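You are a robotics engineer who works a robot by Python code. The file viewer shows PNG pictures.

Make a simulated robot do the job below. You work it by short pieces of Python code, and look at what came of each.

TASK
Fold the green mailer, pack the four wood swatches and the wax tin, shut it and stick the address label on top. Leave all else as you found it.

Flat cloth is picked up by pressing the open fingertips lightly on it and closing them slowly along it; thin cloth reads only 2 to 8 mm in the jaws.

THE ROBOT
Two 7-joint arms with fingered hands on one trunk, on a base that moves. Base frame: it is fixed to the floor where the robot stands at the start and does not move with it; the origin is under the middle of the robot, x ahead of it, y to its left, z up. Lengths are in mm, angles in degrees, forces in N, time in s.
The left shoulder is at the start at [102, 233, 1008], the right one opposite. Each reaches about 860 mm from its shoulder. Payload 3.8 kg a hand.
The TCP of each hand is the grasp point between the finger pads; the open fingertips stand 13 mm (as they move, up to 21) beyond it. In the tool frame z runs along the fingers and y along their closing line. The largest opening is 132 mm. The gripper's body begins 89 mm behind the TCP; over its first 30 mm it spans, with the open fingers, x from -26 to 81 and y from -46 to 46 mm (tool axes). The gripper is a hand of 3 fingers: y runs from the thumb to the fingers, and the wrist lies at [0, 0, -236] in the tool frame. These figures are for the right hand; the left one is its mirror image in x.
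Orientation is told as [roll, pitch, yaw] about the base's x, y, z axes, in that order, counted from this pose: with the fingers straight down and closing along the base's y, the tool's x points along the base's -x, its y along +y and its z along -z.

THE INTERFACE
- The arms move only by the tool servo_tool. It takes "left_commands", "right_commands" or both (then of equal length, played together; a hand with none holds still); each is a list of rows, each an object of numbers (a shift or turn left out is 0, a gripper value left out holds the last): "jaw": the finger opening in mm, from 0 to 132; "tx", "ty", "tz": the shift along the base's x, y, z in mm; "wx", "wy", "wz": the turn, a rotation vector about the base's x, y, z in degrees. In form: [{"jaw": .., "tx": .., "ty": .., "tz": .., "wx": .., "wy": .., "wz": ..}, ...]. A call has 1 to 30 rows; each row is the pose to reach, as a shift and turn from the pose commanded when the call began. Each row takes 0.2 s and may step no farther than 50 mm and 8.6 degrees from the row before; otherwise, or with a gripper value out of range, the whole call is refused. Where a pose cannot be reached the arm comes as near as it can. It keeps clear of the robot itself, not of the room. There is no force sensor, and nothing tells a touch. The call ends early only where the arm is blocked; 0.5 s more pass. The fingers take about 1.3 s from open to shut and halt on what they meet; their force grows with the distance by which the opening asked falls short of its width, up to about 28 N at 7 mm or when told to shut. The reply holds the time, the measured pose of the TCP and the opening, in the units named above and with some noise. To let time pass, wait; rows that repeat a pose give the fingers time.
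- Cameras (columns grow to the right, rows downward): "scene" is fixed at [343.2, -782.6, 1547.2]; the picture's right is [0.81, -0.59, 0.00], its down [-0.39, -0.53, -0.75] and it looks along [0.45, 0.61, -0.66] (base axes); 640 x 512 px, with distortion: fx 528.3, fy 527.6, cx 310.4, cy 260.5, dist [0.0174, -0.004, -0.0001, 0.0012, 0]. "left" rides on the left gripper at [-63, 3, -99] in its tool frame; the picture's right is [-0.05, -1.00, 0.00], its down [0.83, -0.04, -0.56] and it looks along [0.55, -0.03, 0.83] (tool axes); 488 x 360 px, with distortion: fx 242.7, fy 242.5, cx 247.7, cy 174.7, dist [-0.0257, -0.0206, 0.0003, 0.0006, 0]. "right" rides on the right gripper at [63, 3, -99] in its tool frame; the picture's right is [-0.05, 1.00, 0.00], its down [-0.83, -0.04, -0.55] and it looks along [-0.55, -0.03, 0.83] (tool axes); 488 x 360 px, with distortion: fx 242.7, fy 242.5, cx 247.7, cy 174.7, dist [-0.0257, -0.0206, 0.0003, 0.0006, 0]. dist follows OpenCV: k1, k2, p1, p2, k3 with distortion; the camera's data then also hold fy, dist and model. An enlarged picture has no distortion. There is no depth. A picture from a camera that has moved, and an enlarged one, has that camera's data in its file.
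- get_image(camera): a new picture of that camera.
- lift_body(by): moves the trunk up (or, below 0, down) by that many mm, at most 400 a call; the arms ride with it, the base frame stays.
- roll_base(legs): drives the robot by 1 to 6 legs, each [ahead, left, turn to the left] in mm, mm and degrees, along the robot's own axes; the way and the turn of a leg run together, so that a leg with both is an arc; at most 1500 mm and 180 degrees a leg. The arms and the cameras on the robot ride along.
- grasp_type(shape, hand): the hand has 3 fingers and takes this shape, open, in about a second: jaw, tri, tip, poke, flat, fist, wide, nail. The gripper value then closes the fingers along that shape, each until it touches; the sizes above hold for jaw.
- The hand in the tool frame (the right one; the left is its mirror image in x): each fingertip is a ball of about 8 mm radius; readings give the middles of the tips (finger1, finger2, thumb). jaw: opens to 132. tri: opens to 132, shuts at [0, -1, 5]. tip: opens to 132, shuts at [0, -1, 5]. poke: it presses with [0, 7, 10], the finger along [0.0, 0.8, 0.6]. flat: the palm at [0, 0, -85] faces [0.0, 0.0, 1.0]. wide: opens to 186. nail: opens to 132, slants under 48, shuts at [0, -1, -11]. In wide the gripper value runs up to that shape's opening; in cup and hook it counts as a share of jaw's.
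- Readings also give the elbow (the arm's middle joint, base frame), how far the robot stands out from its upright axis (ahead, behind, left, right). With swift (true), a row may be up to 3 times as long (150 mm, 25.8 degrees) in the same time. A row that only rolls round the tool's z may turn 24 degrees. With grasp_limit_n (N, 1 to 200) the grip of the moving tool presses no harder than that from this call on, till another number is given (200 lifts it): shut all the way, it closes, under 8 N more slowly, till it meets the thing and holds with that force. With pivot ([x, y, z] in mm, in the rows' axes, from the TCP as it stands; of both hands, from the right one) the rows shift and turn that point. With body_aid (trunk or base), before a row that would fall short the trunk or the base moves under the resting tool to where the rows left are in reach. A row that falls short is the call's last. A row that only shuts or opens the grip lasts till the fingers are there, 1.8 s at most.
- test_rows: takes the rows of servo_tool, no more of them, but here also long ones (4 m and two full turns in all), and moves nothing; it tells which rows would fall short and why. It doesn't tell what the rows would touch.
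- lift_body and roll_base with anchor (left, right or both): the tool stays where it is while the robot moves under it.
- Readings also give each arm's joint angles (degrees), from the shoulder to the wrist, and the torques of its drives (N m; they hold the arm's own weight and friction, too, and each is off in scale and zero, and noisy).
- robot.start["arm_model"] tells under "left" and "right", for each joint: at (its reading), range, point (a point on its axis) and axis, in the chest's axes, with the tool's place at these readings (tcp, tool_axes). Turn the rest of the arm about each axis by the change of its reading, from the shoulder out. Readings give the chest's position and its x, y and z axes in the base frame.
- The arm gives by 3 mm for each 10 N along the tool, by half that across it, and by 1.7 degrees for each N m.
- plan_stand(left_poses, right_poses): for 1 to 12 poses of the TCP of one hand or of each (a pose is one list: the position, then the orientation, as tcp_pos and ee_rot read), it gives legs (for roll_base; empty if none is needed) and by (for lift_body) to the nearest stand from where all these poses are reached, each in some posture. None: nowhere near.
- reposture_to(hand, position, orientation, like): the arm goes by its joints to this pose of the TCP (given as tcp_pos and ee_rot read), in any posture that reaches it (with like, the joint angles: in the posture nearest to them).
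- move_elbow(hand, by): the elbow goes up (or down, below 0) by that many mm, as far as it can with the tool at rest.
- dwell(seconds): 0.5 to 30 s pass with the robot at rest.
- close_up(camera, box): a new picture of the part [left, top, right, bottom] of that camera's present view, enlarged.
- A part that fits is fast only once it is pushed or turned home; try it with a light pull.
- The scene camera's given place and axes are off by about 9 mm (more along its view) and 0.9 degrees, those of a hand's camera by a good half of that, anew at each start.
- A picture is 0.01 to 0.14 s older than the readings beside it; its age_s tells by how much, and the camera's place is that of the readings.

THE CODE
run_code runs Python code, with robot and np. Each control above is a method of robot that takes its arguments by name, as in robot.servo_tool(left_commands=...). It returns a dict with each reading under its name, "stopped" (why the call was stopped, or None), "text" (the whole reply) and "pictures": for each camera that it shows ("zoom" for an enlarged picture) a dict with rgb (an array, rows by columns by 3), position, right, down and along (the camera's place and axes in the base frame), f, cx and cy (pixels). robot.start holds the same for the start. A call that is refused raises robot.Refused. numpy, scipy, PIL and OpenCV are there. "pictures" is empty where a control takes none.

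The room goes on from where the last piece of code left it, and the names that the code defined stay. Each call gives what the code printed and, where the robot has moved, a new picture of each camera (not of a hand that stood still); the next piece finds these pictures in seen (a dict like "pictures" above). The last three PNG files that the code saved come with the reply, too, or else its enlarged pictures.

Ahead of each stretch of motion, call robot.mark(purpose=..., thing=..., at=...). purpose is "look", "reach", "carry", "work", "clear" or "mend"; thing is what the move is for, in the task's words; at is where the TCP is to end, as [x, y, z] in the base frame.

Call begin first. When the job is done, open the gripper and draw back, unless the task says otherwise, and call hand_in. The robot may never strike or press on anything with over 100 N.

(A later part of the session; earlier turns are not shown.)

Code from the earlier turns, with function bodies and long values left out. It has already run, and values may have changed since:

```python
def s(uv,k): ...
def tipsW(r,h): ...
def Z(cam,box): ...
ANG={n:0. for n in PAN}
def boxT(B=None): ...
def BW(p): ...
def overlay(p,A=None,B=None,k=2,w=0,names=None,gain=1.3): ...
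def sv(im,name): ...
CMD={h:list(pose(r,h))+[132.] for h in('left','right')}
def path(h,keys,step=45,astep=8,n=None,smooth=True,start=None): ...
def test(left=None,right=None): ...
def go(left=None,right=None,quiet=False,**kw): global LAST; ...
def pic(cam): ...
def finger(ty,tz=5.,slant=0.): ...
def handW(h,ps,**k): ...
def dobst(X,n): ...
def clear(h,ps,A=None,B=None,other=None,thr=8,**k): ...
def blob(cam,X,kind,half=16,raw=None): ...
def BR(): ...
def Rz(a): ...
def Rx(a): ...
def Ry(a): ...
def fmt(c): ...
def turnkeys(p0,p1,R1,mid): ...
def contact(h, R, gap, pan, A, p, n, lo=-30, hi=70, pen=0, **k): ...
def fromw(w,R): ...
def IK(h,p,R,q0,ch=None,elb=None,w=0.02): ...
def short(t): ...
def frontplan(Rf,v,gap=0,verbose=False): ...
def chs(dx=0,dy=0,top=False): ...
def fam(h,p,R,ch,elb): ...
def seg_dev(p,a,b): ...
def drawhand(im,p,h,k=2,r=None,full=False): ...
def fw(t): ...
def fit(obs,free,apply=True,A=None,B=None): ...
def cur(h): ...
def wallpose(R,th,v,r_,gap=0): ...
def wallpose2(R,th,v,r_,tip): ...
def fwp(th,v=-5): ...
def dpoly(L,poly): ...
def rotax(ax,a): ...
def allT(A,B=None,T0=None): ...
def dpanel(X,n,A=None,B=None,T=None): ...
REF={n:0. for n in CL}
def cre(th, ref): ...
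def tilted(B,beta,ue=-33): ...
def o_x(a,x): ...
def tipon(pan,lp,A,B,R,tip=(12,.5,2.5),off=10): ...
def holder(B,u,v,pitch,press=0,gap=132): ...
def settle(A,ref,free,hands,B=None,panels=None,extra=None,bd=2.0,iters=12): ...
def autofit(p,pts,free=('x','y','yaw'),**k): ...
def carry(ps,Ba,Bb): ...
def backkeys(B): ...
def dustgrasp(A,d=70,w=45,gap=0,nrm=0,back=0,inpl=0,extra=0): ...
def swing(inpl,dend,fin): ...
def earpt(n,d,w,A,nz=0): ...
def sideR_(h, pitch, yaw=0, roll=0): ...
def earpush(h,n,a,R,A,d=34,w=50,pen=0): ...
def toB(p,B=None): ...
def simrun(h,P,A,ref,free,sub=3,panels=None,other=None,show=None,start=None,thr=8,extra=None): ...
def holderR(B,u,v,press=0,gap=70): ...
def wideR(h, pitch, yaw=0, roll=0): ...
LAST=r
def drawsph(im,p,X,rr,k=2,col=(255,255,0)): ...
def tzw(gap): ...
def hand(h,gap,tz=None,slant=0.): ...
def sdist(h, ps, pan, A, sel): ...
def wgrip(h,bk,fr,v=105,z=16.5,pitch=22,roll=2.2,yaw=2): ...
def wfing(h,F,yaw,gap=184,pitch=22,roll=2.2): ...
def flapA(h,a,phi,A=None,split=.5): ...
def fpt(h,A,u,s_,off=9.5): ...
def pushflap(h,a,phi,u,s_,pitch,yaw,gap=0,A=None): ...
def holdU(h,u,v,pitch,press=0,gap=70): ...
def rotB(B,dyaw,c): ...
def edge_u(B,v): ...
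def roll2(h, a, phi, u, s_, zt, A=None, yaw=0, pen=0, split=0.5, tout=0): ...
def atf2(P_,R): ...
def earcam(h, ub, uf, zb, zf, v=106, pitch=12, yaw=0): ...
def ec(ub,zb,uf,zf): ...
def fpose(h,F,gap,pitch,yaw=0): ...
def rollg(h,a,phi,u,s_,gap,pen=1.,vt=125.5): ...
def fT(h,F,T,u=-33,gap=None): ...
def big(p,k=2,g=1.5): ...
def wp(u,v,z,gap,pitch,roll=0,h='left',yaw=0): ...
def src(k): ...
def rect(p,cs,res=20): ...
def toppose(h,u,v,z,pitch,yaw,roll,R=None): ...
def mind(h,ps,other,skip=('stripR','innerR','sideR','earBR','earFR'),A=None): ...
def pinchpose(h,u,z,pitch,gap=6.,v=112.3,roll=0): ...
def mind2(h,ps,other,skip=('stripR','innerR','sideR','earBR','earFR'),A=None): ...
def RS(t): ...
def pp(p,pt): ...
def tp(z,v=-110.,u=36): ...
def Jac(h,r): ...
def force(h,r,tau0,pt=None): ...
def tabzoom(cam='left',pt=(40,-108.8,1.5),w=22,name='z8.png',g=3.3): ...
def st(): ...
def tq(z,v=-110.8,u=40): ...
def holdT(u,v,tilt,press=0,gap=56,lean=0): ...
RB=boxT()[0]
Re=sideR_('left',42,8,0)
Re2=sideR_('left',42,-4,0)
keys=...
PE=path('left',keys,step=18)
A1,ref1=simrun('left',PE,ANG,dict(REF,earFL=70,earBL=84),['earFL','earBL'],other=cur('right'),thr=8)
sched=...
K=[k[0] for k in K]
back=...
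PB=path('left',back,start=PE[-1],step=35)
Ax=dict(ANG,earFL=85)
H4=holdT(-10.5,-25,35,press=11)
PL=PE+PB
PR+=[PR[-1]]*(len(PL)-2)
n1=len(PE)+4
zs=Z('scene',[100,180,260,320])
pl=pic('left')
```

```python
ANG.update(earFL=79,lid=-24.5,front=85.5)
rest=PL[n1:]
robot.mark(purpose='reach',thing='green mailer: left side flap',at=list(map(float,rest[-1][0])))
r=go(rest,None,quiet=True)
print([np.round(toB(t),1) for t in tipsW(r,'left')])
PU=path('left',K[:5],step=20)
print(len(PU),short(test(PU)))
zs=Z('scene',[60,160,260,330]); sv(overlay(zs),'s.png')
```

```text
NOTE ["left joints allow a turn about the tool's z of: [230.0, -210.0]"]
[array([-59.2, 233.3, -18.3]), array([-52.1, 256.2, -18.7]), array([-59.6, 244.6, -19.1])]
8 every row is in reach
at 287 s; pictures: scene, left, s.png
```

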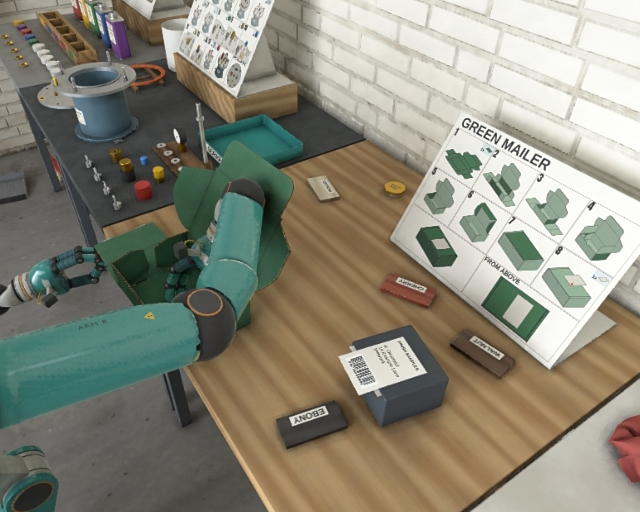

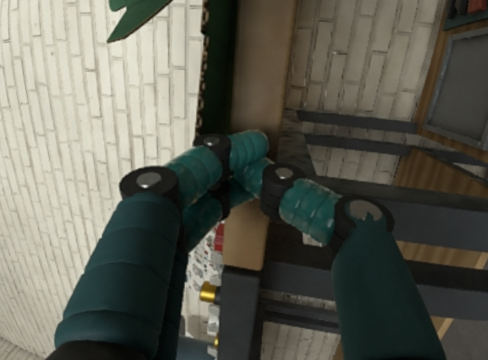

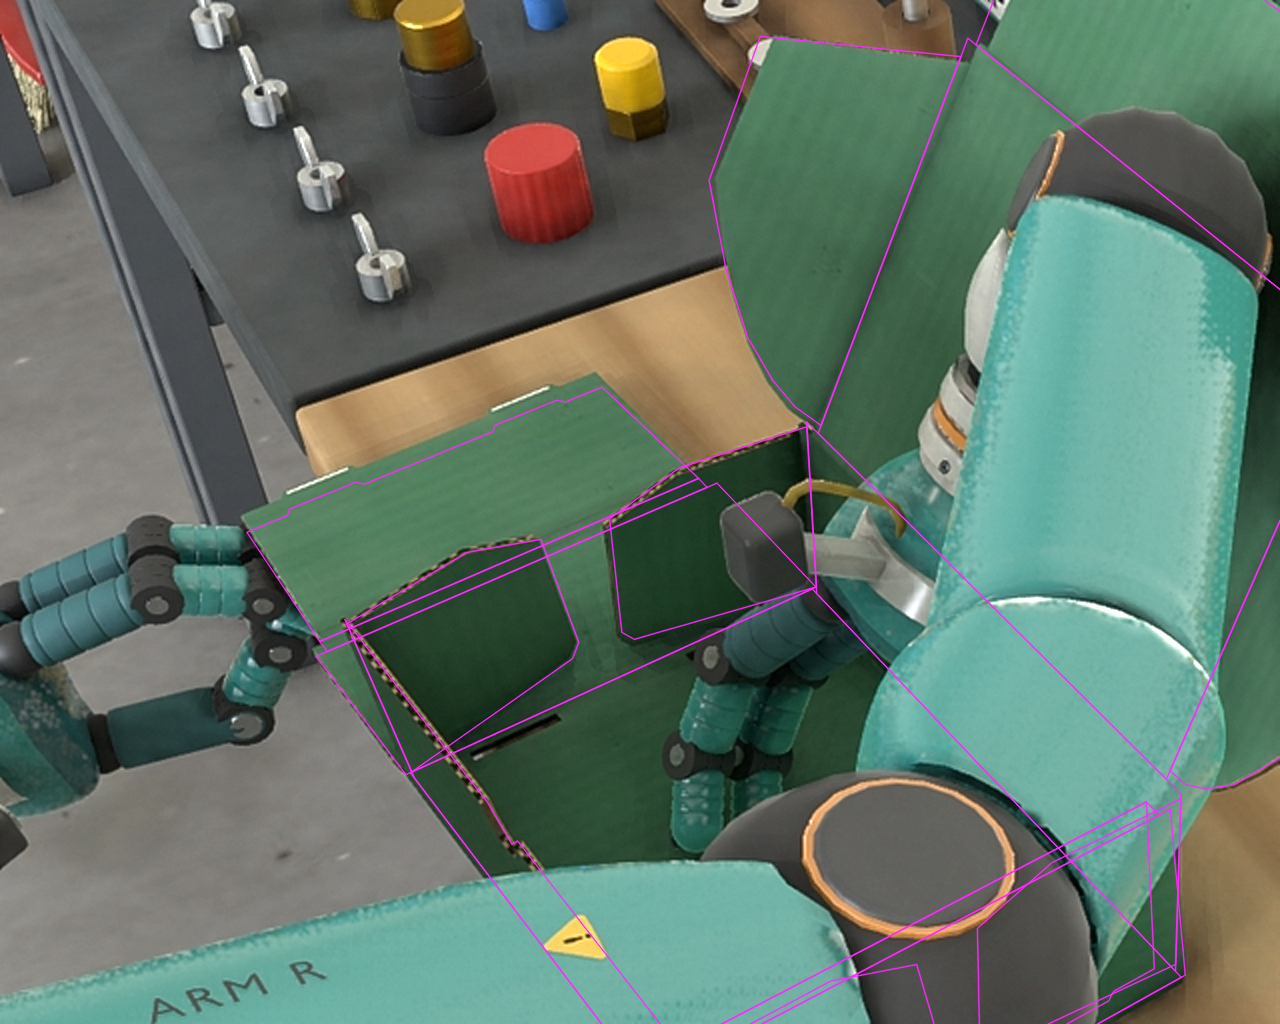

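```python
PU=path('left',K[1:5],step=20)
robot.mark(purpose='work',thing='green mailer: raise the left side wall',at=list(map(float,PU[-1][0])))
r=go(PU,None); print([np.round(toB(t),1) for t in tipsW(r,'left')])
Ax=flapA('left',52,25,dict(ANG,earFL=85),split=.35)
zs=Z('scene',[60,160,260,330]); sv(overlay(zs,Ax),'s.png'); pl=pic('left'); sv(overlay(pl,Ax),'l.png')
```

```text
NOTE ["left joints allow a turn about the tool's z of: [300.0, -170.0]"]
left tcp [520.  104.8 909.3] err [-0.1  0.3 -1.6] aerr [-0.1  0.   0. ] gap 0.2 tips [[-11.8, 0.3, 3.4], [12.8, -0.5, 3.7], [-0.6, -0.2, 0.2]] 
    q [6.1, 94.6, -18.9, 131.4, 49.6, 23.5, 15.0] tau [4.35, 9.0, 6.06, 3.0, 0.11, 0.99, 0.07] elbow [202.5, 477.1, 1097.4]
t 289.1 stopped None chest [142.4, -89.3, 1100.9]
[array([-57.8, 183.5, 108.3]), array([-36.9, 196.4, 107.4]), array([-50. , 192.2, 108.2])]
at 290 s; pictures: scene, left, s.png, l.png
```

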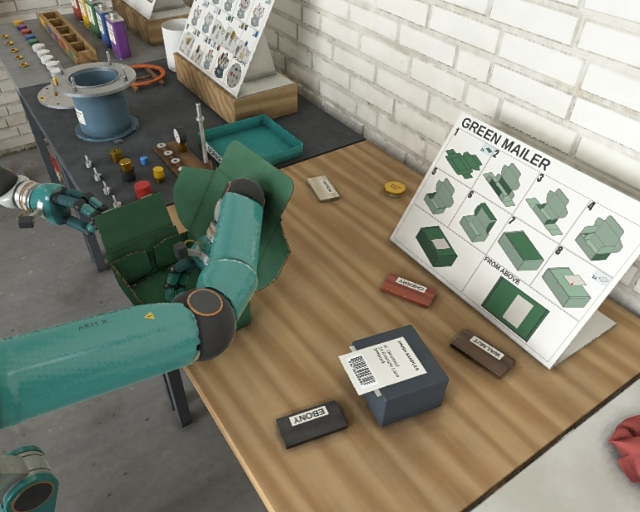

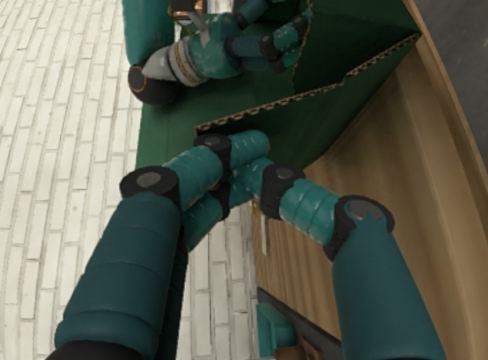

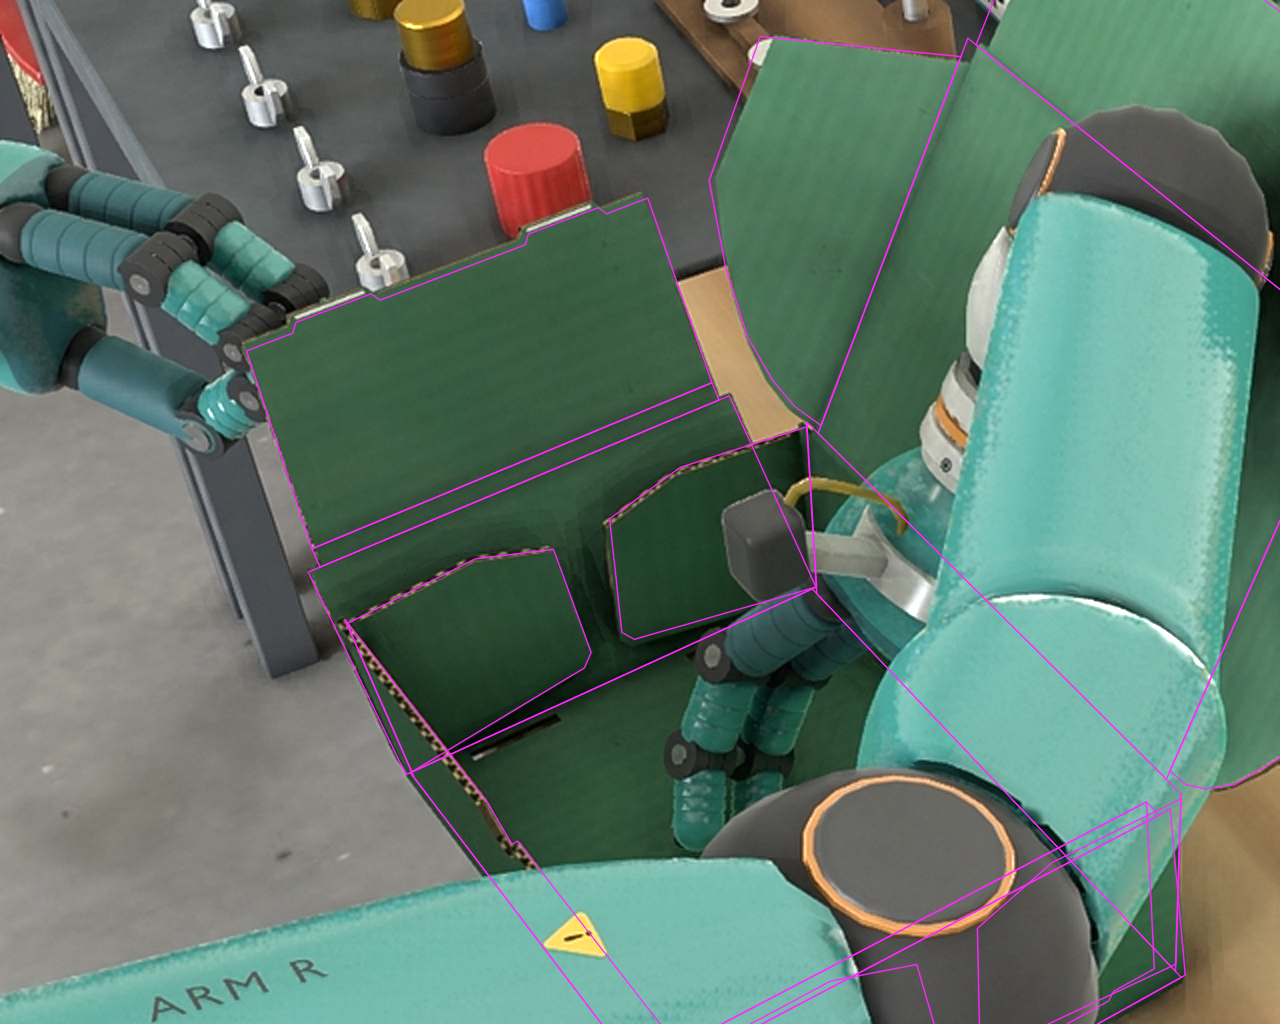

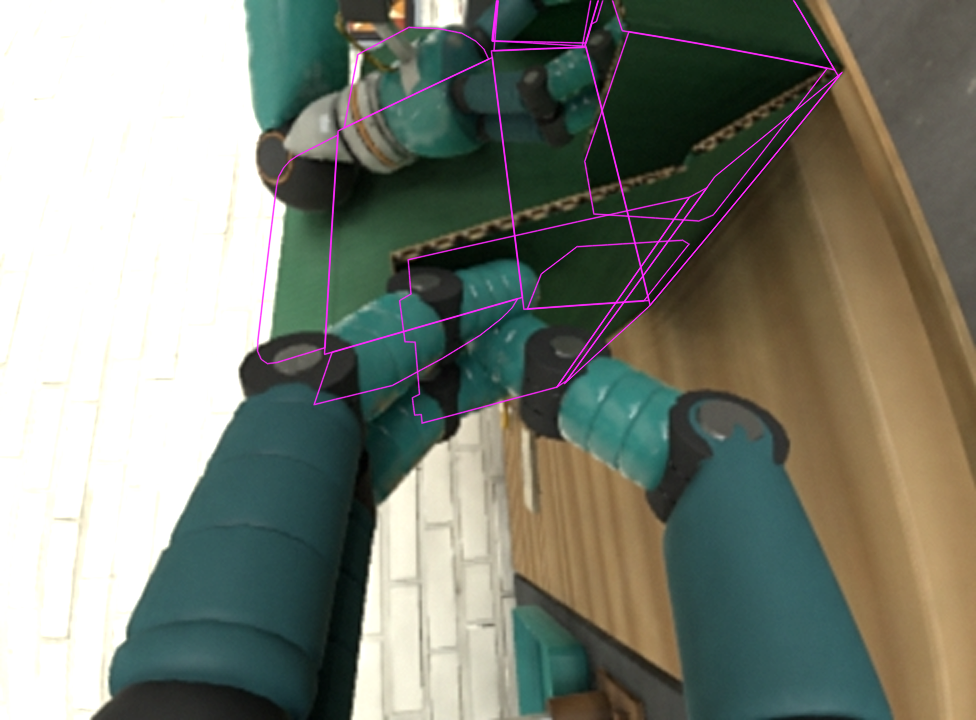

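```python
PU=path('left',K[5:],step=18)
Ae=dict(ANG,earFL=90,earBL=90)
print([mind2('left',k,cur('right'),skip=('innerL','stripL','sideL'),A=Ae)[0] for k in PU]); t=short(test(PU)); print(len(PU),t); assert t.startswith('every')
robot.mark(purpose='work',thing='green mailer: stand the left side wall up and roll its inner wall over',at=list(map(float,PU[-1][0])))
r=go(PU,None); print([np.round(toB(t),1) for t in tipsW(r,'left')])
Ax=flapA('left',91,68,Ae,split=.35)
zs=Z('scene',[60,160,260,330]); sv(overlay(zs,Ax),'s.png'); pl=pic('left'); sv(overlay(pl,Ax),'l.png')
```

```text
[(64.8, 'earFL/f1tip'), (59.5, 'earFL/f1tip'), (53.7, 'earFL/f1tip'), (47.6, 'earFL/thtip'), (45.5, 'earFL/thtip'), (42.3, 'earFL/th.7'), (38.8, 'earFL/th.7'), (37.1, 'earFL/th.7'), (36.1, 'earFL/th.7')]
9 every row is in reach
NOTE ["left joints allow a turn about the tool's z of: [320.0, -100.0]"]
left tcp [539.1 -15.3 905.4] err [-0.4 -1.1 -1.3] aerr [-0.1 -0.2 -0.2] gap 0.2 tips [[-11.8, 0.3, 3.4], [11.4, 0.0, 2.9], [-0.6, -0.2, 0.2]] 
    q [109.7, 81.2, -92.8, 123.3, -57.7, 33.5, 137.0] tau [11.0, 2.73, 5.62, -0.5, -0.01, -0.16, -0.02] elbow [391.8, 393.1, 1167.1]
t 294.7 stopped None chest [142.1, -89.4, 1100.9]
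[array([-46.2,  69.5, 102.2]), array([-23. ,  70. , 102.5]), array([-35. ,  72. , 104.2])]
at 295 s; pictures: scene, left, s.png, l.png
```

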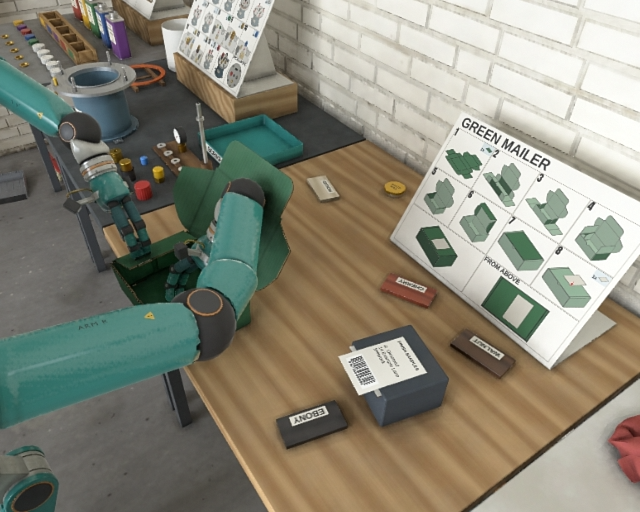

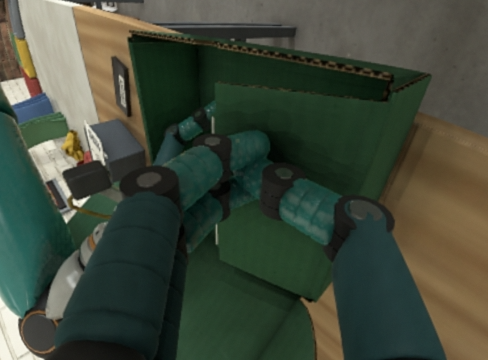

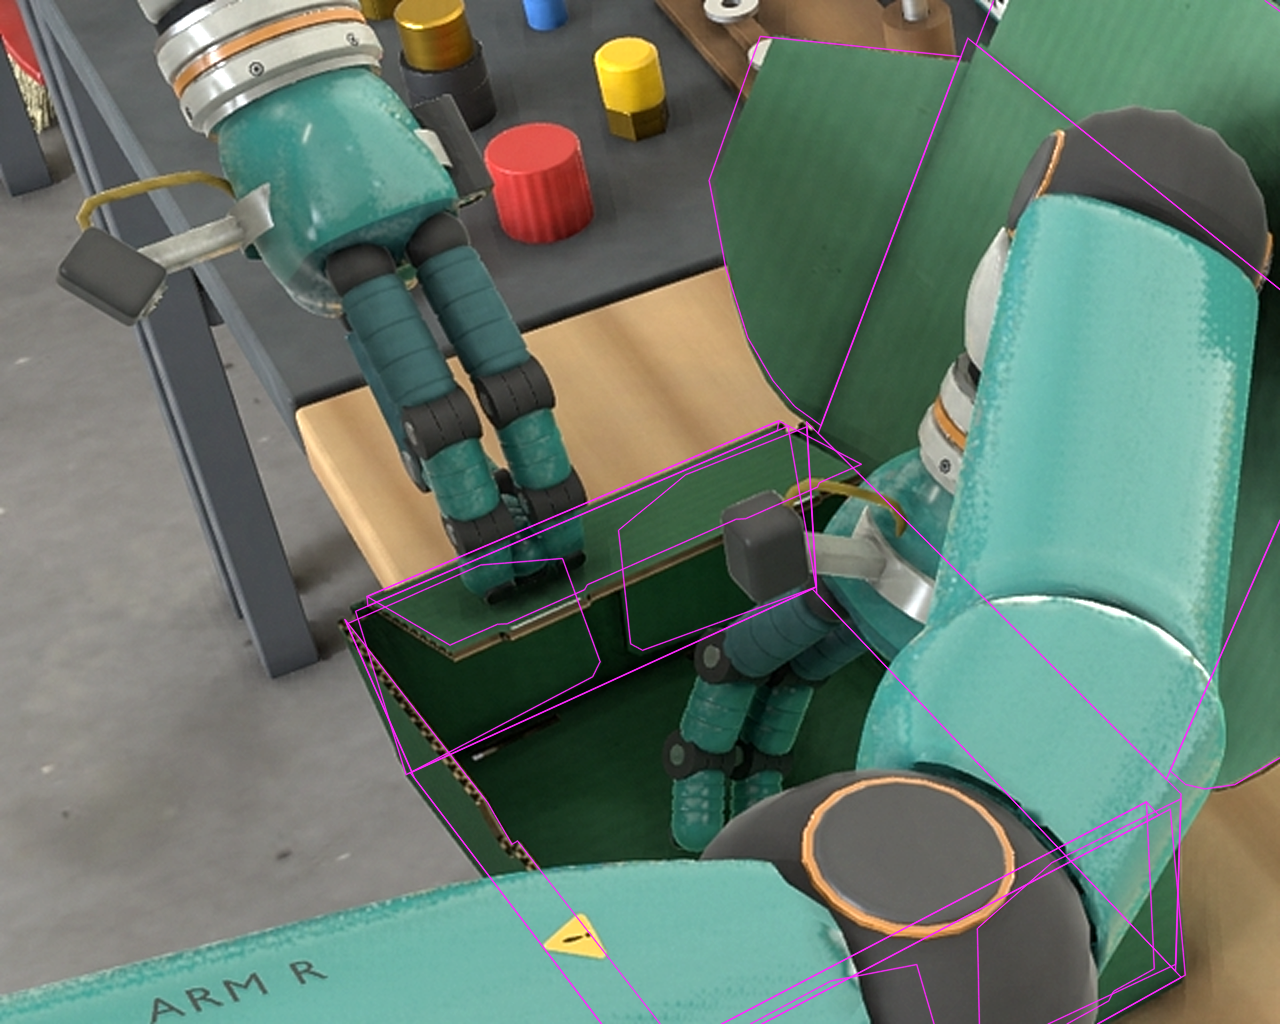

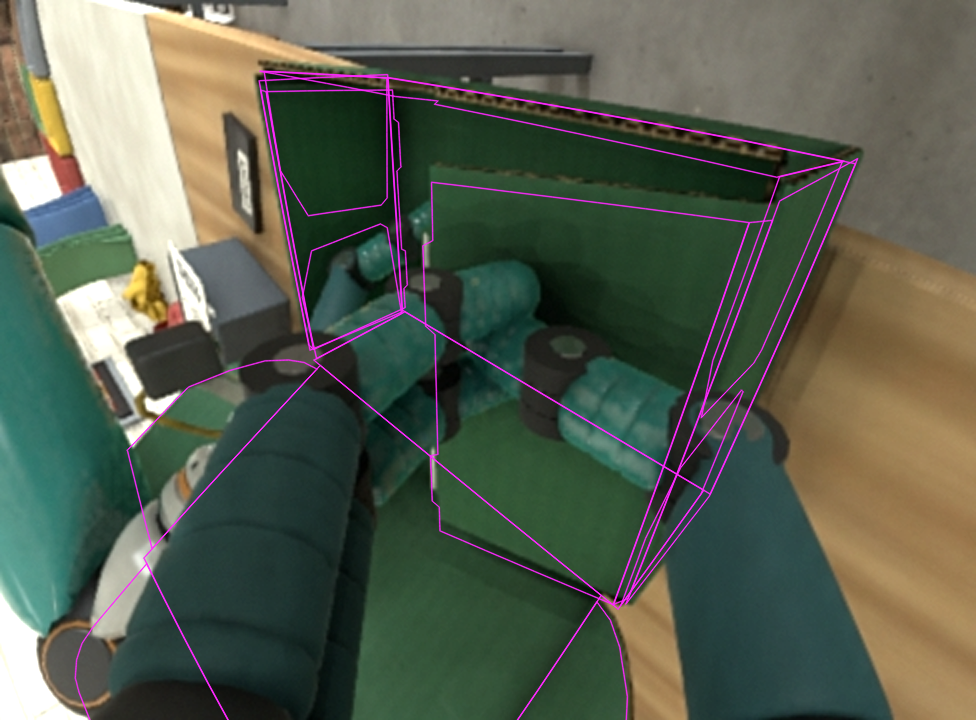

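```python
obs=[('front',[-148,112.3,0],zs,s((344,626),2)),('back',[148,112.3,0],zs,s((805,425),2)),('innerL',[-69,266.3,0],zs,s((455,657),2)),('sideL',[-76,188.5,0],zs,s((352,608),2)),('innerL',[-25,266.3,0],zs,s((591,598),2)),('base',(-39.5,108.8,1.5),zs,s((515,738),2)),
('innerL',[-69,266.3,0],pl,s((433,168),2)),('innerL',[69,266.3,0],pl,s((442,527),2)),('sideL',[-76,115.5,0],pl,s((856,149),2)),('front',[-148,112.3,0],pl,s((782,157),2)),('front',[-148,-112.3,0],pl,s((259,65),2)),('innerL',[-72,195,0],pl,s((757,200),2)),('sideL',[76,188.5,0],pl,s((624,603),2))]
ANG.update(Ax)
fit(obs,['x','y','yaw','front','back','sideL','innerL']); RB=boxT()[0]
pL,RL,_=CMD['left']; F0=toB(pL+RL@np.array([0,0.3,3.5])); F1=np.array([-34,70.,100.]); print(np.round(F0,1))
PO=[fpose('left',F0+(F1-F0)*t,g,46-1.5*t) for t,g in zip((.15,.35,.55,.75,.9,1),(4,17,30,43,55,60))]
KR=[rollg('left',*x)[0] for x in[(91,80,-33,43,60),(90,94,-33,46,60),(90,108,-33,49,60)]]
KR+=[fT('left',(64,56),(125.5,30)),fT('left',(70,43),(125.5,27))]
PRl=path('left',KR,n=10,start=PO[-1])
HRc=cur('right')
for q in PO+PRl:
    T=toB(q[0]+np.array([[0,q[2]/2+8,4.5],[0,-q[2]/2-8.5,4.5]])@q[1].T)
    print(np.round(toB(q[0]),1),round(q[2]),np.round(T).tolist(),mind2('left',q,HRc,skip=('innerL','stripL','sideL','earFL'))[:2])
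for ph in (75,90,105,120,135):
    print(ph,fmt(clear('right',HRc,flapA('left',90,ph,split=.35),thr=25)))
print(short(test(PO+PRl)))
```

```text
{'x': 574.9, 'y': -86.9, 'yaw': 2.1, 'front': 84.2, 'back': 83.7, 'sideL': 90.8, 'innerL': 46.9} res mm [2.4 0.6 1.3 1.9 1.2 0.2 1.4 1.9 1.  1.2 0.6 3.4 0.9]
[-32.7  71.3 103.5]
[-32.9  81.4  99.2] 4 [[-33.0, 71.0, 103.0], [-33.0, 86.0, 89.0]] [(37.6, 'front/f1tip'), (44.5, 'O:f1.7/f2tip')]
[-33.2  85.8  93.9] 17 [[-33.0, 71.0, 102.0], [-33.0, 95.0, 79.0]] [(37.0, 'front/f1tip'), (41.2, 'earBL/th.1')]
[-33.4  90.1  88.6] 30 [[-33.0, 71.0, 102.0], [-33.0, 104.0, 69.0]] [(36.3, 'front/f1tip'), (36.7, 'earBL/th.1')]
[-33.7  94.3  83.1] 43 [[-34.0, 70.0, 101.0], [-34.0, 112.0, 59.0]] [(35.5, 'earBL/th.1'), (35.7, 'front/f1tip')]
[-33.9  98.3  78.3] 55 [[-34.0, 70.0, 100.0], [-34.0, 120.0, 49.0]] [(35.2, 'front/f1tip'), (35.3, 'earBL/thtip')]
[-34.   99.8  76.1] 60 [[-34.0, 70.0, 100.0], [-34.0, 124.0, 45.0]] [(34.9, 'front/f1tip'), (35.6, 'earBL/thtip')]
[-33.  100.   70.2] 60 [[-33.0, 69.0, 93.0], [-33.0, 125.0, 41.0]] [(31.7, 'front/f1tip'), (31.8, 'base/thtip')]
[-33.   98.6  66. ] 60 [[-33.0, 66.0, 87.0], [-33.0, 125.0, 38.0]] [(29.1, 'base/thtip'), (29.3, 'front/f1tip')]
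[-33.   96.8  60.2] 60 [[-33.0, 64.0, 79.0], [-33.0, 125.0, 34.0]] [(24.7, 'base/thtip'), (27.4, 'front/f1tip')]
[-33.   95.6  52.2] 60 [[-33.0, 61.0, 70.0], [-33.0, 125.0, 27.0]] [(18.5, 'base/thtip'), (26.0, 'front/f1.1')]
[-33.   95.7  50.5] 57 [[-33.0, 62.0, 65.0], [-33.0, 125.0, 28.0]] [(19.0, 'base/thtip'), (25.6, 'front/f1.1')]
[-33.   96.   49.6] 54 [[-33.0, 63.0, 62.0], [-33.0, 125.0, 29.0]] [(20.2, 'base/thtip'), (25.3, 'front/f1.1')]
[-33.   96.4  48.6] 52 [[-33.0, 64.0, 59.0], [-33.0, 126.0, 30.0]] [(21.4, 'base/thtip'), (25.0, 'front/f1.1')]
[-33.   96.9  46.9] 49 [[-33.0, 65.0, 55.0], [-33.0, 126.0, 30.0]] [(21.7, 'base/thtip'), (24.6, 'front/f1.1')]
[-33.   97.9  43.8] 45 [[-33.0, 68.0, 49.0], [-33.0, 126.0, 29.0]] [(20.7, 'base/thtip'), (24.0, 'front/f1.1')]
[-33.   99.1  39.8] 41 [[-33.0, 71.0, 43.0], [-33.0, 126.0, 27.0]] [(18.8, 'base/thtip'), (23.4, 'front/f1.1')]
75 base/f2tip:2 back/backbox:3 lid/wrist:-13 tuck/wrist:-13 innerL/f1.9:16 earBR/th.7:19 sideR/th.7:22 stripR/th.8:22 innerR/th.7:16 table/f2tip:5
90 base/f2tip:2 back/backbox:3 lid/wrist:-13 tuck/wrist:-13 innerL/f1.7:4 earBR/th.7:19 sideR/th.7:22 stripR/th.8:22 innerR/th.7:16 table/f2tip:5
105 base/f2tip:2 back/backbox:3 lid/wrist:-13 tuck/wrist:-13 innerL/f2.7:2 earBR/th.7:19 sideR/th.7:22 stripR/th.8:22 innerR/th.7:16 table/f2tip:5
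120 base/f2tip:2 back/backbox:3 lid/wrist:-13 tuck/wrist:-13 innerL/f2.7:12 earBR/th.7:19 sideR/th.7:22 stripR/th.8:22 innerR/th.7:16 table/f2tip:5
135 base/f2tip:2 back/backbox:3 lid/wrist:-13 tuck/wrist:-13 earBR/th.7:19 sideR/th.7:22 stripR/th.8:22 innerR/th.7:16 table/f2tip:5
every row is in reach
at 295 s; pictures: scene
```

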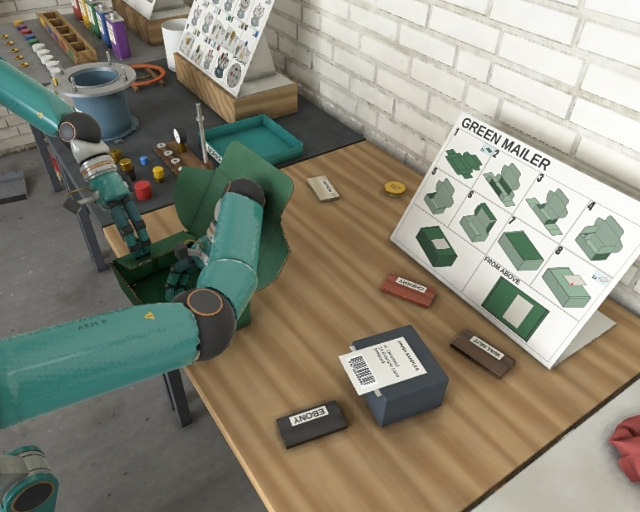

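```python
Ax=flapA('left',90.5,71,dict(ANG),split=.34)
F1=np.array([-33,69.5,102.5])
PO=[fpose('left',F0+(F1-F0)*t,g,p) for t,g,p in zip((.2,.4,.6,.8,1,1),(0,7,19,33,44,46),(54,62,69,73,73,69))]
def rollp(phi,s_,pitch,a=90,u=-33,vt=125.5,pen=1.):
    A=flapA('left',a,phi,split=.34); F=toB(fpt('left',A,u,s_,8.7-pen)); L=(vt-F[1])/np.sin(np.radians(pitch))
    R=sideR_('left',pitch,0); g=L-17; return (BW(F)-R@np.array([0,g/2+8,4.5]),R,float(g))
KR=[rollp(82,46,68,vt=127),rollp(95,47,68),rollp(110,48,70),rollp(125,49,73),rollp(140,50,77)]
PRl=path('left',KR,n=10,start=PO[-1])
for q in PO+PRl:
    T=toB(q[0]+np.array([[0,q[2]/2+8,4.5],[0,-q[2]/2-8.5,4.5]])@q[1].T)
    print(np.round(toB(q[0]),1),round(q[2]),np.round(T).tolist(),fmt([c for c in clear('left',q,Ax,thr=4) if c[1].startswith('th')]))
Rq=sideR_('right',46,1,0)
TTr=np.array([[12,1,4.5],[-12,0.5,3.8],[0,1,0.]])
def tr(z,v=110.8,u=40): return (BW([u,v,z])-Rq@TTr[:2].mean(0),Rq,0.)
Hh=holdT(-13,-25,22,press=6)
keysR=[(holdT(-14,-27,12)[0]+[0,0,14],holdT(0,0,12)[1],50),(BW([-8,-28,70]),sideR_('right',84,0),25),(BW([18,-5,120]),sideR_('right',62,1),0),tr(122,45,36)]
PRr=[tuple(CMD['right'])]*4+[holdT(-12,-25,28,press=9),Hh]+path('right',keysR,start=Hh,n=10)
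Al=dict(ANG,lid=-4,innerL=80,stripL=40)
for a,b in zip(PRr,PO+PRl): print(np.round(toB(a[0])),mind2('right',a,b,skip=('innerL',),A=Al)[:3])
print(short(test(PO+PRl,PRr)))
```

```text
[-32.8  74.4 106.4] 0 [[-33.0, 65.0, 107.0], [-33.0, 79.0, 98.0]] innerL/thtip:2
[-32.8  82.8 101.7] 7 [[-33.0, 71.0, 103.0], [-33.0, 91.0, 92.0]] innerL/thtip:-4
[-32.9  88.2 100.8] 19 [[-33.0, 70.0, 103.0], [-33.0, 103.0, 90.0]] innerL/thtip:-3
[-32.9  94.6  99.8] 33 [[-33.0, 70.0, 103.0], [-33.0, 117.0, 88.0]] stripL/thtip:0
[-33.   99.5  98. ] 44 [[-33.0, 70.0, 102.0], [-33.0, 127.0, 85.0]] 
[-33.  100.1  95.6] 46 [[-33.0, 70.0, 102.0], [-33.0, 128.0, 80.0]] 
[-33.   99.2  88.3] 46 [[-33.0, 69.0, 96.0], [-33.0, 127.0, 72.0]] sideL/thtip:2 stripL/thtip:2
[-33.   97.8  81.1] 47 [[-33.0, 67.0, 89.0], [-33.0, 126.0, 65.0]] earFL/thtip:3 sideL/thtip:0 stripL/th.1:3
[-33.   96.2  74. ] 49 [[-33.0, 65.0, 82.0], [-33.0, 125.0, 58.0]] earFL/thtip:2 sideL/thtip:-1
[-33.   95.8  66.3] 49 [[-33.0, 64.0, 74.0], [-33.0, 125.0, 50.0]] earFL/thtip:2 sideL/thtip:-1
[-33.   95.8  60. ] 48 [[-33.0, 64.0, 66.0], [-33.0, 125.0, 45.0]] earFL/thtip:2 sideL/thtip:-1
[-33.   96.3  55.2] 46 [[-33.0, 65.0, 61.0], [-33.0, 125.0, 41.0]] earFL/thtip:2 sideL/thtip:-1
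[-33.   96.9  51.2] 44 [[-33.0, 67.0, 56.0], [-33.0, 125.0, 38.0]] earFL/thtip:2 sideL/thtip:-1
[-33.   97.6  47.7] 42 [[-33.0, 68.0, 51.0], [-33.0, 125.0, 35.0]] earFL/thtip:2 sideL/thtip:-1
[-33.   98.6  44.8] 40 [[-33.0, 70.0, 47.0], [-33.0, 125.0, 33.0]] earFL/thtip:2 sideL/thtip:-1
[-33.   99.6  42.4] 37 [[-33.0, 73.0, 44.0], [-33.0, 125.0, 32.0]] earFL/thtip:2 sideL/thtip:-1
[-10. -24.   6.] [(-36.4, 'lid/wrist'), (-20.3, 'tuck/wrist'), (-8.5, 'base/f2tip')]
[-10. -24.   6.] [(-36.4, 'lid/wrist'), (-20.3, 'tuck/wrist'), (-8.5, 'base/f2tip')]
[-10. -24.   6.] [(-36.4, 'lid/wrist'), (-20.3, 'tuck/wrist'), (-8.5, 'base/f2tip')]
[-10. -24.   6.] [(-36.4, 'lid/wrist'), (-20.3, 'tuck/wrist'), (-8.5, 'base/f2tip')]
[-12. -25.   7.] [(-36.1, 'lid/wrist'), (-35.5, 'tuck/wrist'), (-8.5, 'base/f2tip')]
[-13. -25.  10.] [(-10.6, 'tuck/wrist'), (-10.2, 'lid/wrist'), (-7.2, 'base/thtip')]
[-14. -26.  20.] [(3.5, 'base/thtip'), (14.8, 'innerR/th.7'), (16.8, 'tuck/wrist')]
[-14. -27.  35.] [(16.2, 'innerR/th.7'), (17.7, 'stripR/th.7'), (18.1, 'base/thtip')]
[-11. -28.  56.] [(25.3, 'innerR/th.7'), (25.8, 'stripR/th.7'), (31.0, 'sideR/th.7')]
[ -7. -28.  75.] [(32.9, 'O:f2.7/f1.7'), (38.0, 'stripR/th.7'), (38.1, 'innerR/th.7')]
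[ -1. -24.  92.] [(40.8, 'O:f2.7/f1.7'), (49.6, 'stripR/th.7'), (49.9, 'innerR/th.7')]
[  7. -17. 108.] [(48.0, 'O:f2.7/f1tip'), (54.7, 'lid/backbox'), (58.3, 'tuck/backbox')]
[ 15.  -8. 118.] [(45.4, 'O:f2.7/f1tip'), (48.1, 'lid/backbox'), (50.3, 'tuck/backbox')]
[ 22.   3. 122.] [(40.9, 'lid/backbox'), (43.6, 'tuck/backbox'), (47.8, 'O:f2.7/f1tip')]
[ 29.  20. 124.] [(33.3, 'lid/backbox'), (37.0, 'tuck/backbox'), (40.8, 'O:f2.7/f1tip')]
[ 36.  42. 124.] [(25.5, 'lid/backbox'), (31.0, 'tuck/backbox'), (34.8, 'O:f2.9/f1tip')]
every row is in reach
at 295 s; pictures: scene
```

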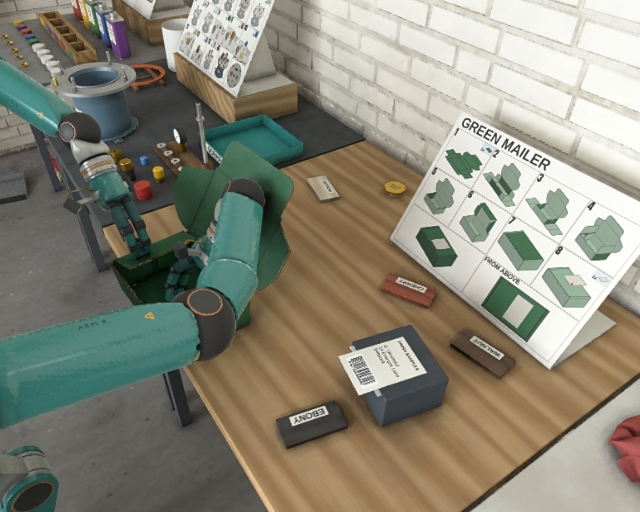

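```python
gs=[0,7,19,33,44,48]+[48]*6+[44,44,40,36]
PLx=[(q[0],q[1],float(g)) for q,g in zip(PO+PRl,gs)]
robot.mark(purpose='work',thing='green mailer: roll the left inner wall in over the ears',at=list(map(float,PLx[-1][0])))
r=go(PLx,PRr); st()
Ax=flapA('left',90,140,dict(ANG,lid=-5),split=.34)
zs=Z('scene',[60,160,260,330]); sv(overlay(zs,Ax),'s.png'); pl=pic('left'); sv(overlay(pl,Ax),'l.png'); pr=pic('right'); sv(overlay(pr,Ax,gain=1.7),'r.png')
```

```text
NOTE ["left joints allow a turn about the tool's z of: [340.0, -30.0]", "right joints allow a turn about the tool's z of: [200.0, -140.0]"]
left tcp [539.9  11.4 842.6] err [ 1.6  0.  -0.7] aerr [-0.   0.1 -0. ] gap 32.2 tips [[-12.6, 26.0, 3.7], [11.6, 25.5, 5.4], [-0.1, -18.5, 2.8]] 
    q [123.8, 65.5, -106.5, 120.5, -80.8, 51.1, 166.8] tau [12.14, 0.64, 5.29, -0.66, 0.04, -0.41, 0.07] elbow [449.1, 319.3, 1201.9]
right tcp [608.7 -45.5 926.9] err [-0.6 -1.4  1.5] aerr [-0.1  0.1  0.1] gap 0.0 tips [[12.5, 2.5, 3.1], [-11.0, 1.5, 2.6], [-0.4, 0.1, 1.1]] 
    q [84.4, 45.7, -45.0, 101.1, 93.6, -68.0, -25.7] tau [14.76, 5.44, 6.29, 1.98, 0.22, 0.62, 0.03] elbow [475.2, -456.2, 1010.7]
t 298.6 stopped None chest [145.3, -89.9, 1102.2]
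L [array([-44. ,  73.4,  44. ]), array([-19.8,  73.5,  42.2]), array([-31.5, 117. ,  34.8])] [-9.   8.2 15.5] [ 1.6  0.  -0.7]
R [array([ 22.9,  44.3, 125.5]), array([ 46.3,  42.9, 125.1]), array([ 35.7,  41. , 125.3])] [ 1.1  0.2 -2.8] [-0.6 -1.4  1.5]
at 300 s; pictures: scene, right, left, s.png, l.png, r.png
```

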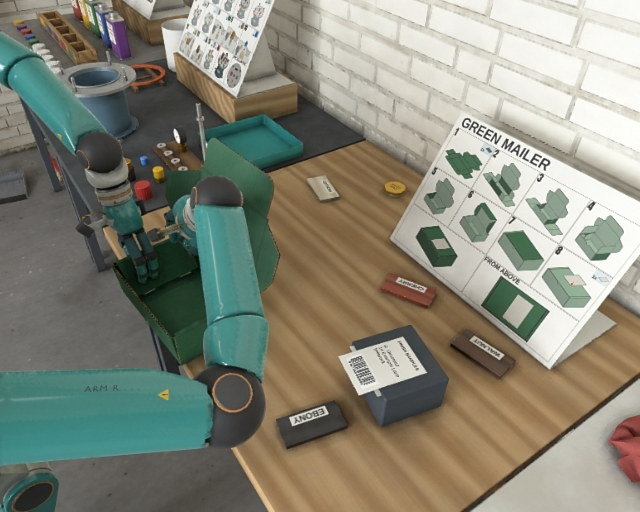

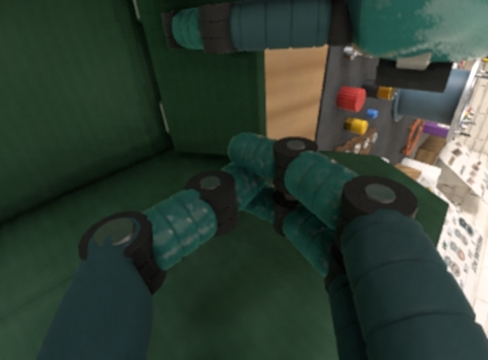

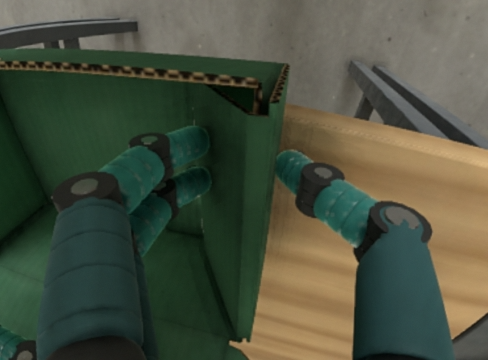

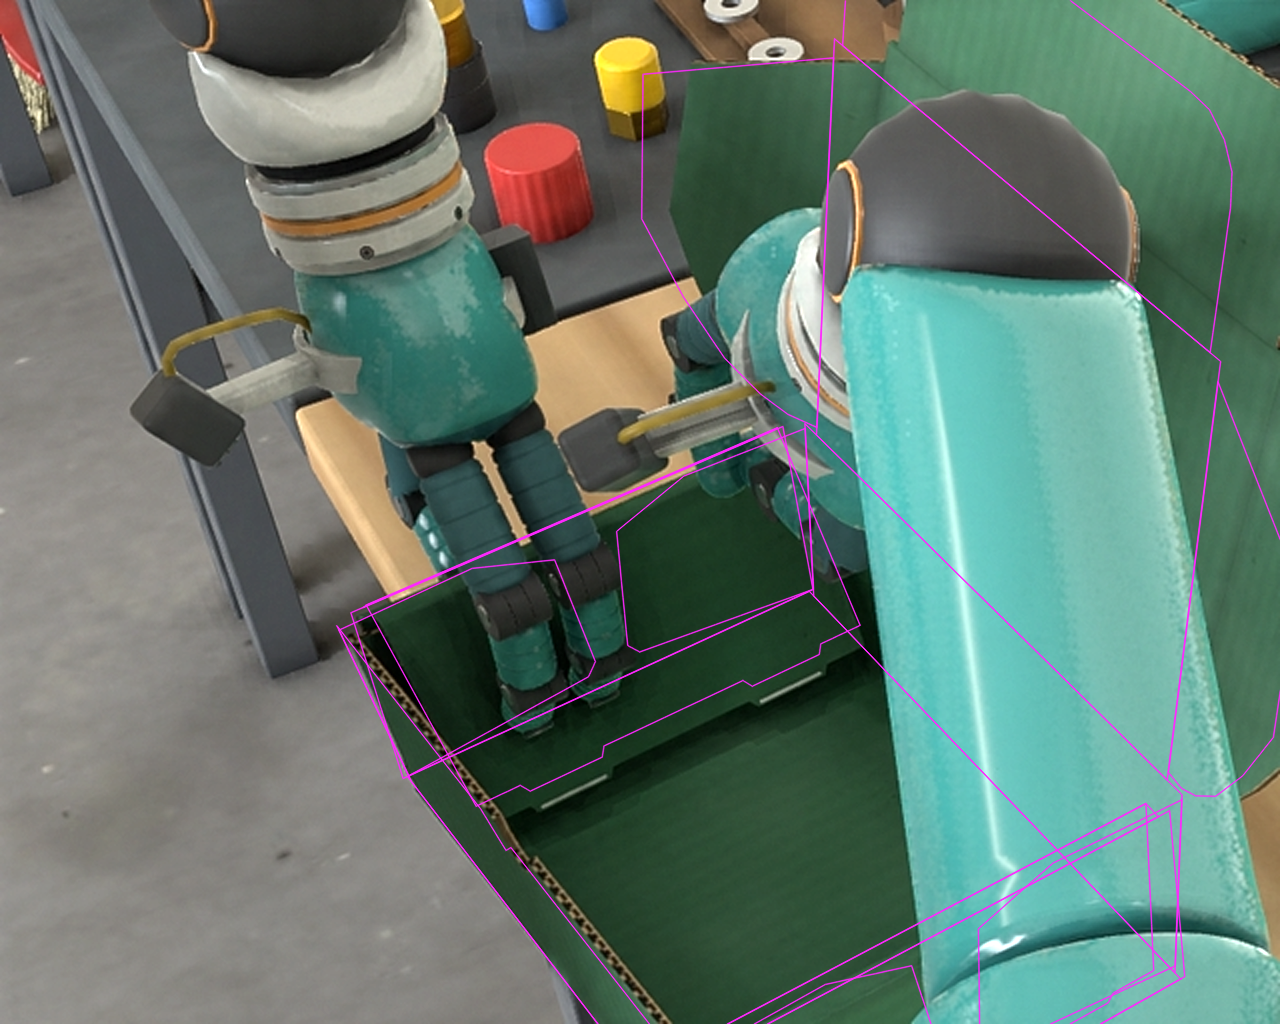

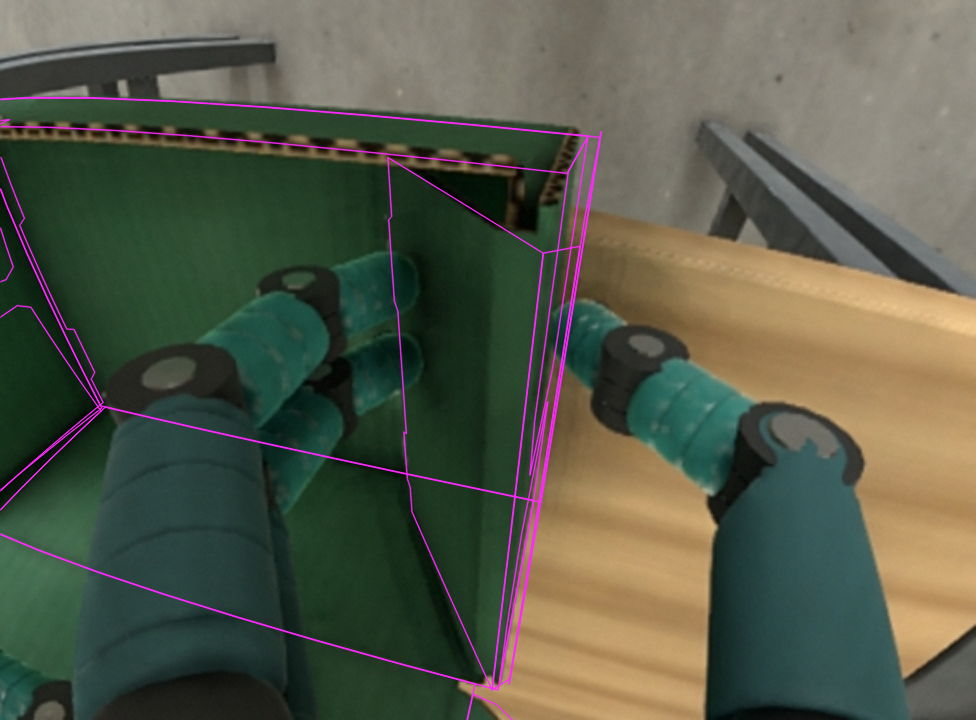

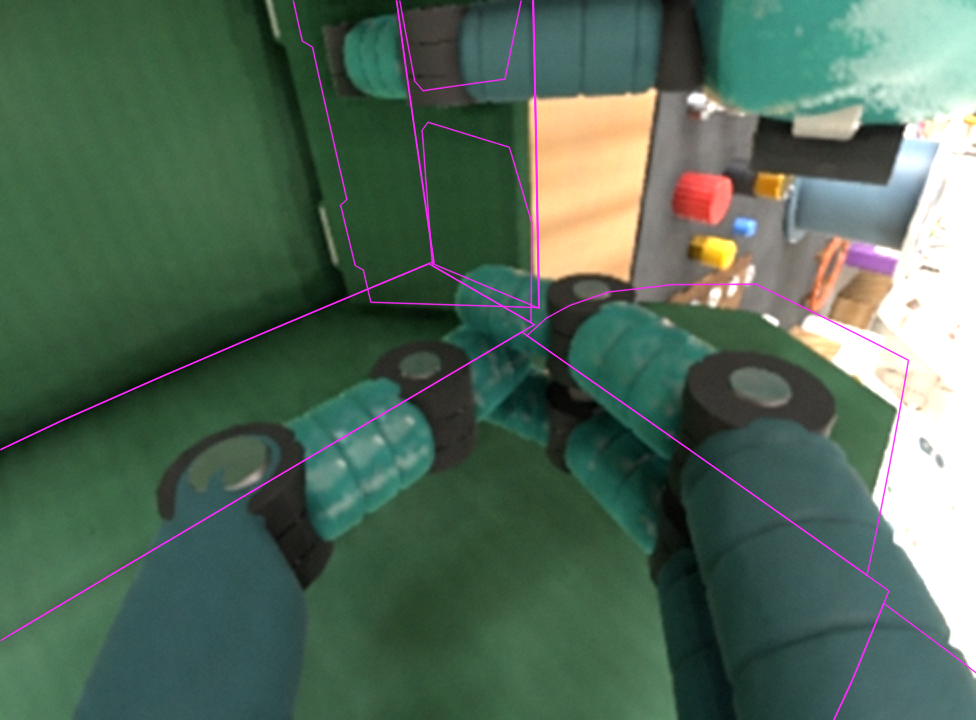

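```python
ANG.update(Ax); ANG.update(lid=-13)
z1=Z('left',[225,50,305,130]); sv(big(z1,2,1.9),'z1.png')
zf=Z('scene',[90,130,300,370]); sv(big(zf,2,1.4),'s2.png')
obs=[('front',[-148,112.3,0],zs,s((352,636),2)),('innerL',(-39.5,267.8,-1.5),zs,s((574,792),2)),('innerL',(39.5,267.8,-1.5),zs,s((790,688),2)),('front',[-138,0,0],zs,s((528,864),2)),('dustL',[264,168,0],zs,s((688,62),2)),('lid',[293.5,104.5,0],zs,s((890,43),2)),
('sideL',[-76,115.5,0],pl,s((575,132),2)),('front',[-148,112.3,0],pl,s((516,165),2)),('sideL',[-76,188.5,0],pl,s((548,203),2)),('innerL',[-72,195,0],pl,s((508,228),2)),('innerL',[69,266.3,0],pl,s((412,510),2)),('sideL',[76,188.5,0],pl,s((494,682),2)),
('innerL',(39.5,267.8,-1.5),pr,s((329,234),2)),('innerL',[69,266.3,0],pr,s((352,299),2))]
fit(obs,['x','y','yaw','front','lid','sideL','innerL']); RB=boxT()[0]
print([np.round(toB(t),1) for t in tipsW(LAST,'left')])
```

```text
{'x': 574.8, 'y': -93.4, 'yaw': 2.7, 'front': 86.2, 'lid': -12.2, 'sideL': 89.7, 'innerL': 95.3} res mm [0.8 3.5 3.9 1.9 1.  0.5 2.6 1.5 1.6 2.1 3.2 1.5 4.2 4.2]
[array([-42.8,  80.3,  44. ]), array([-18.6,  80.2,  42.2]), array([-29.9, 123.7,  34.8])]
at 303 s; pictures: z1.png, s2.png
```

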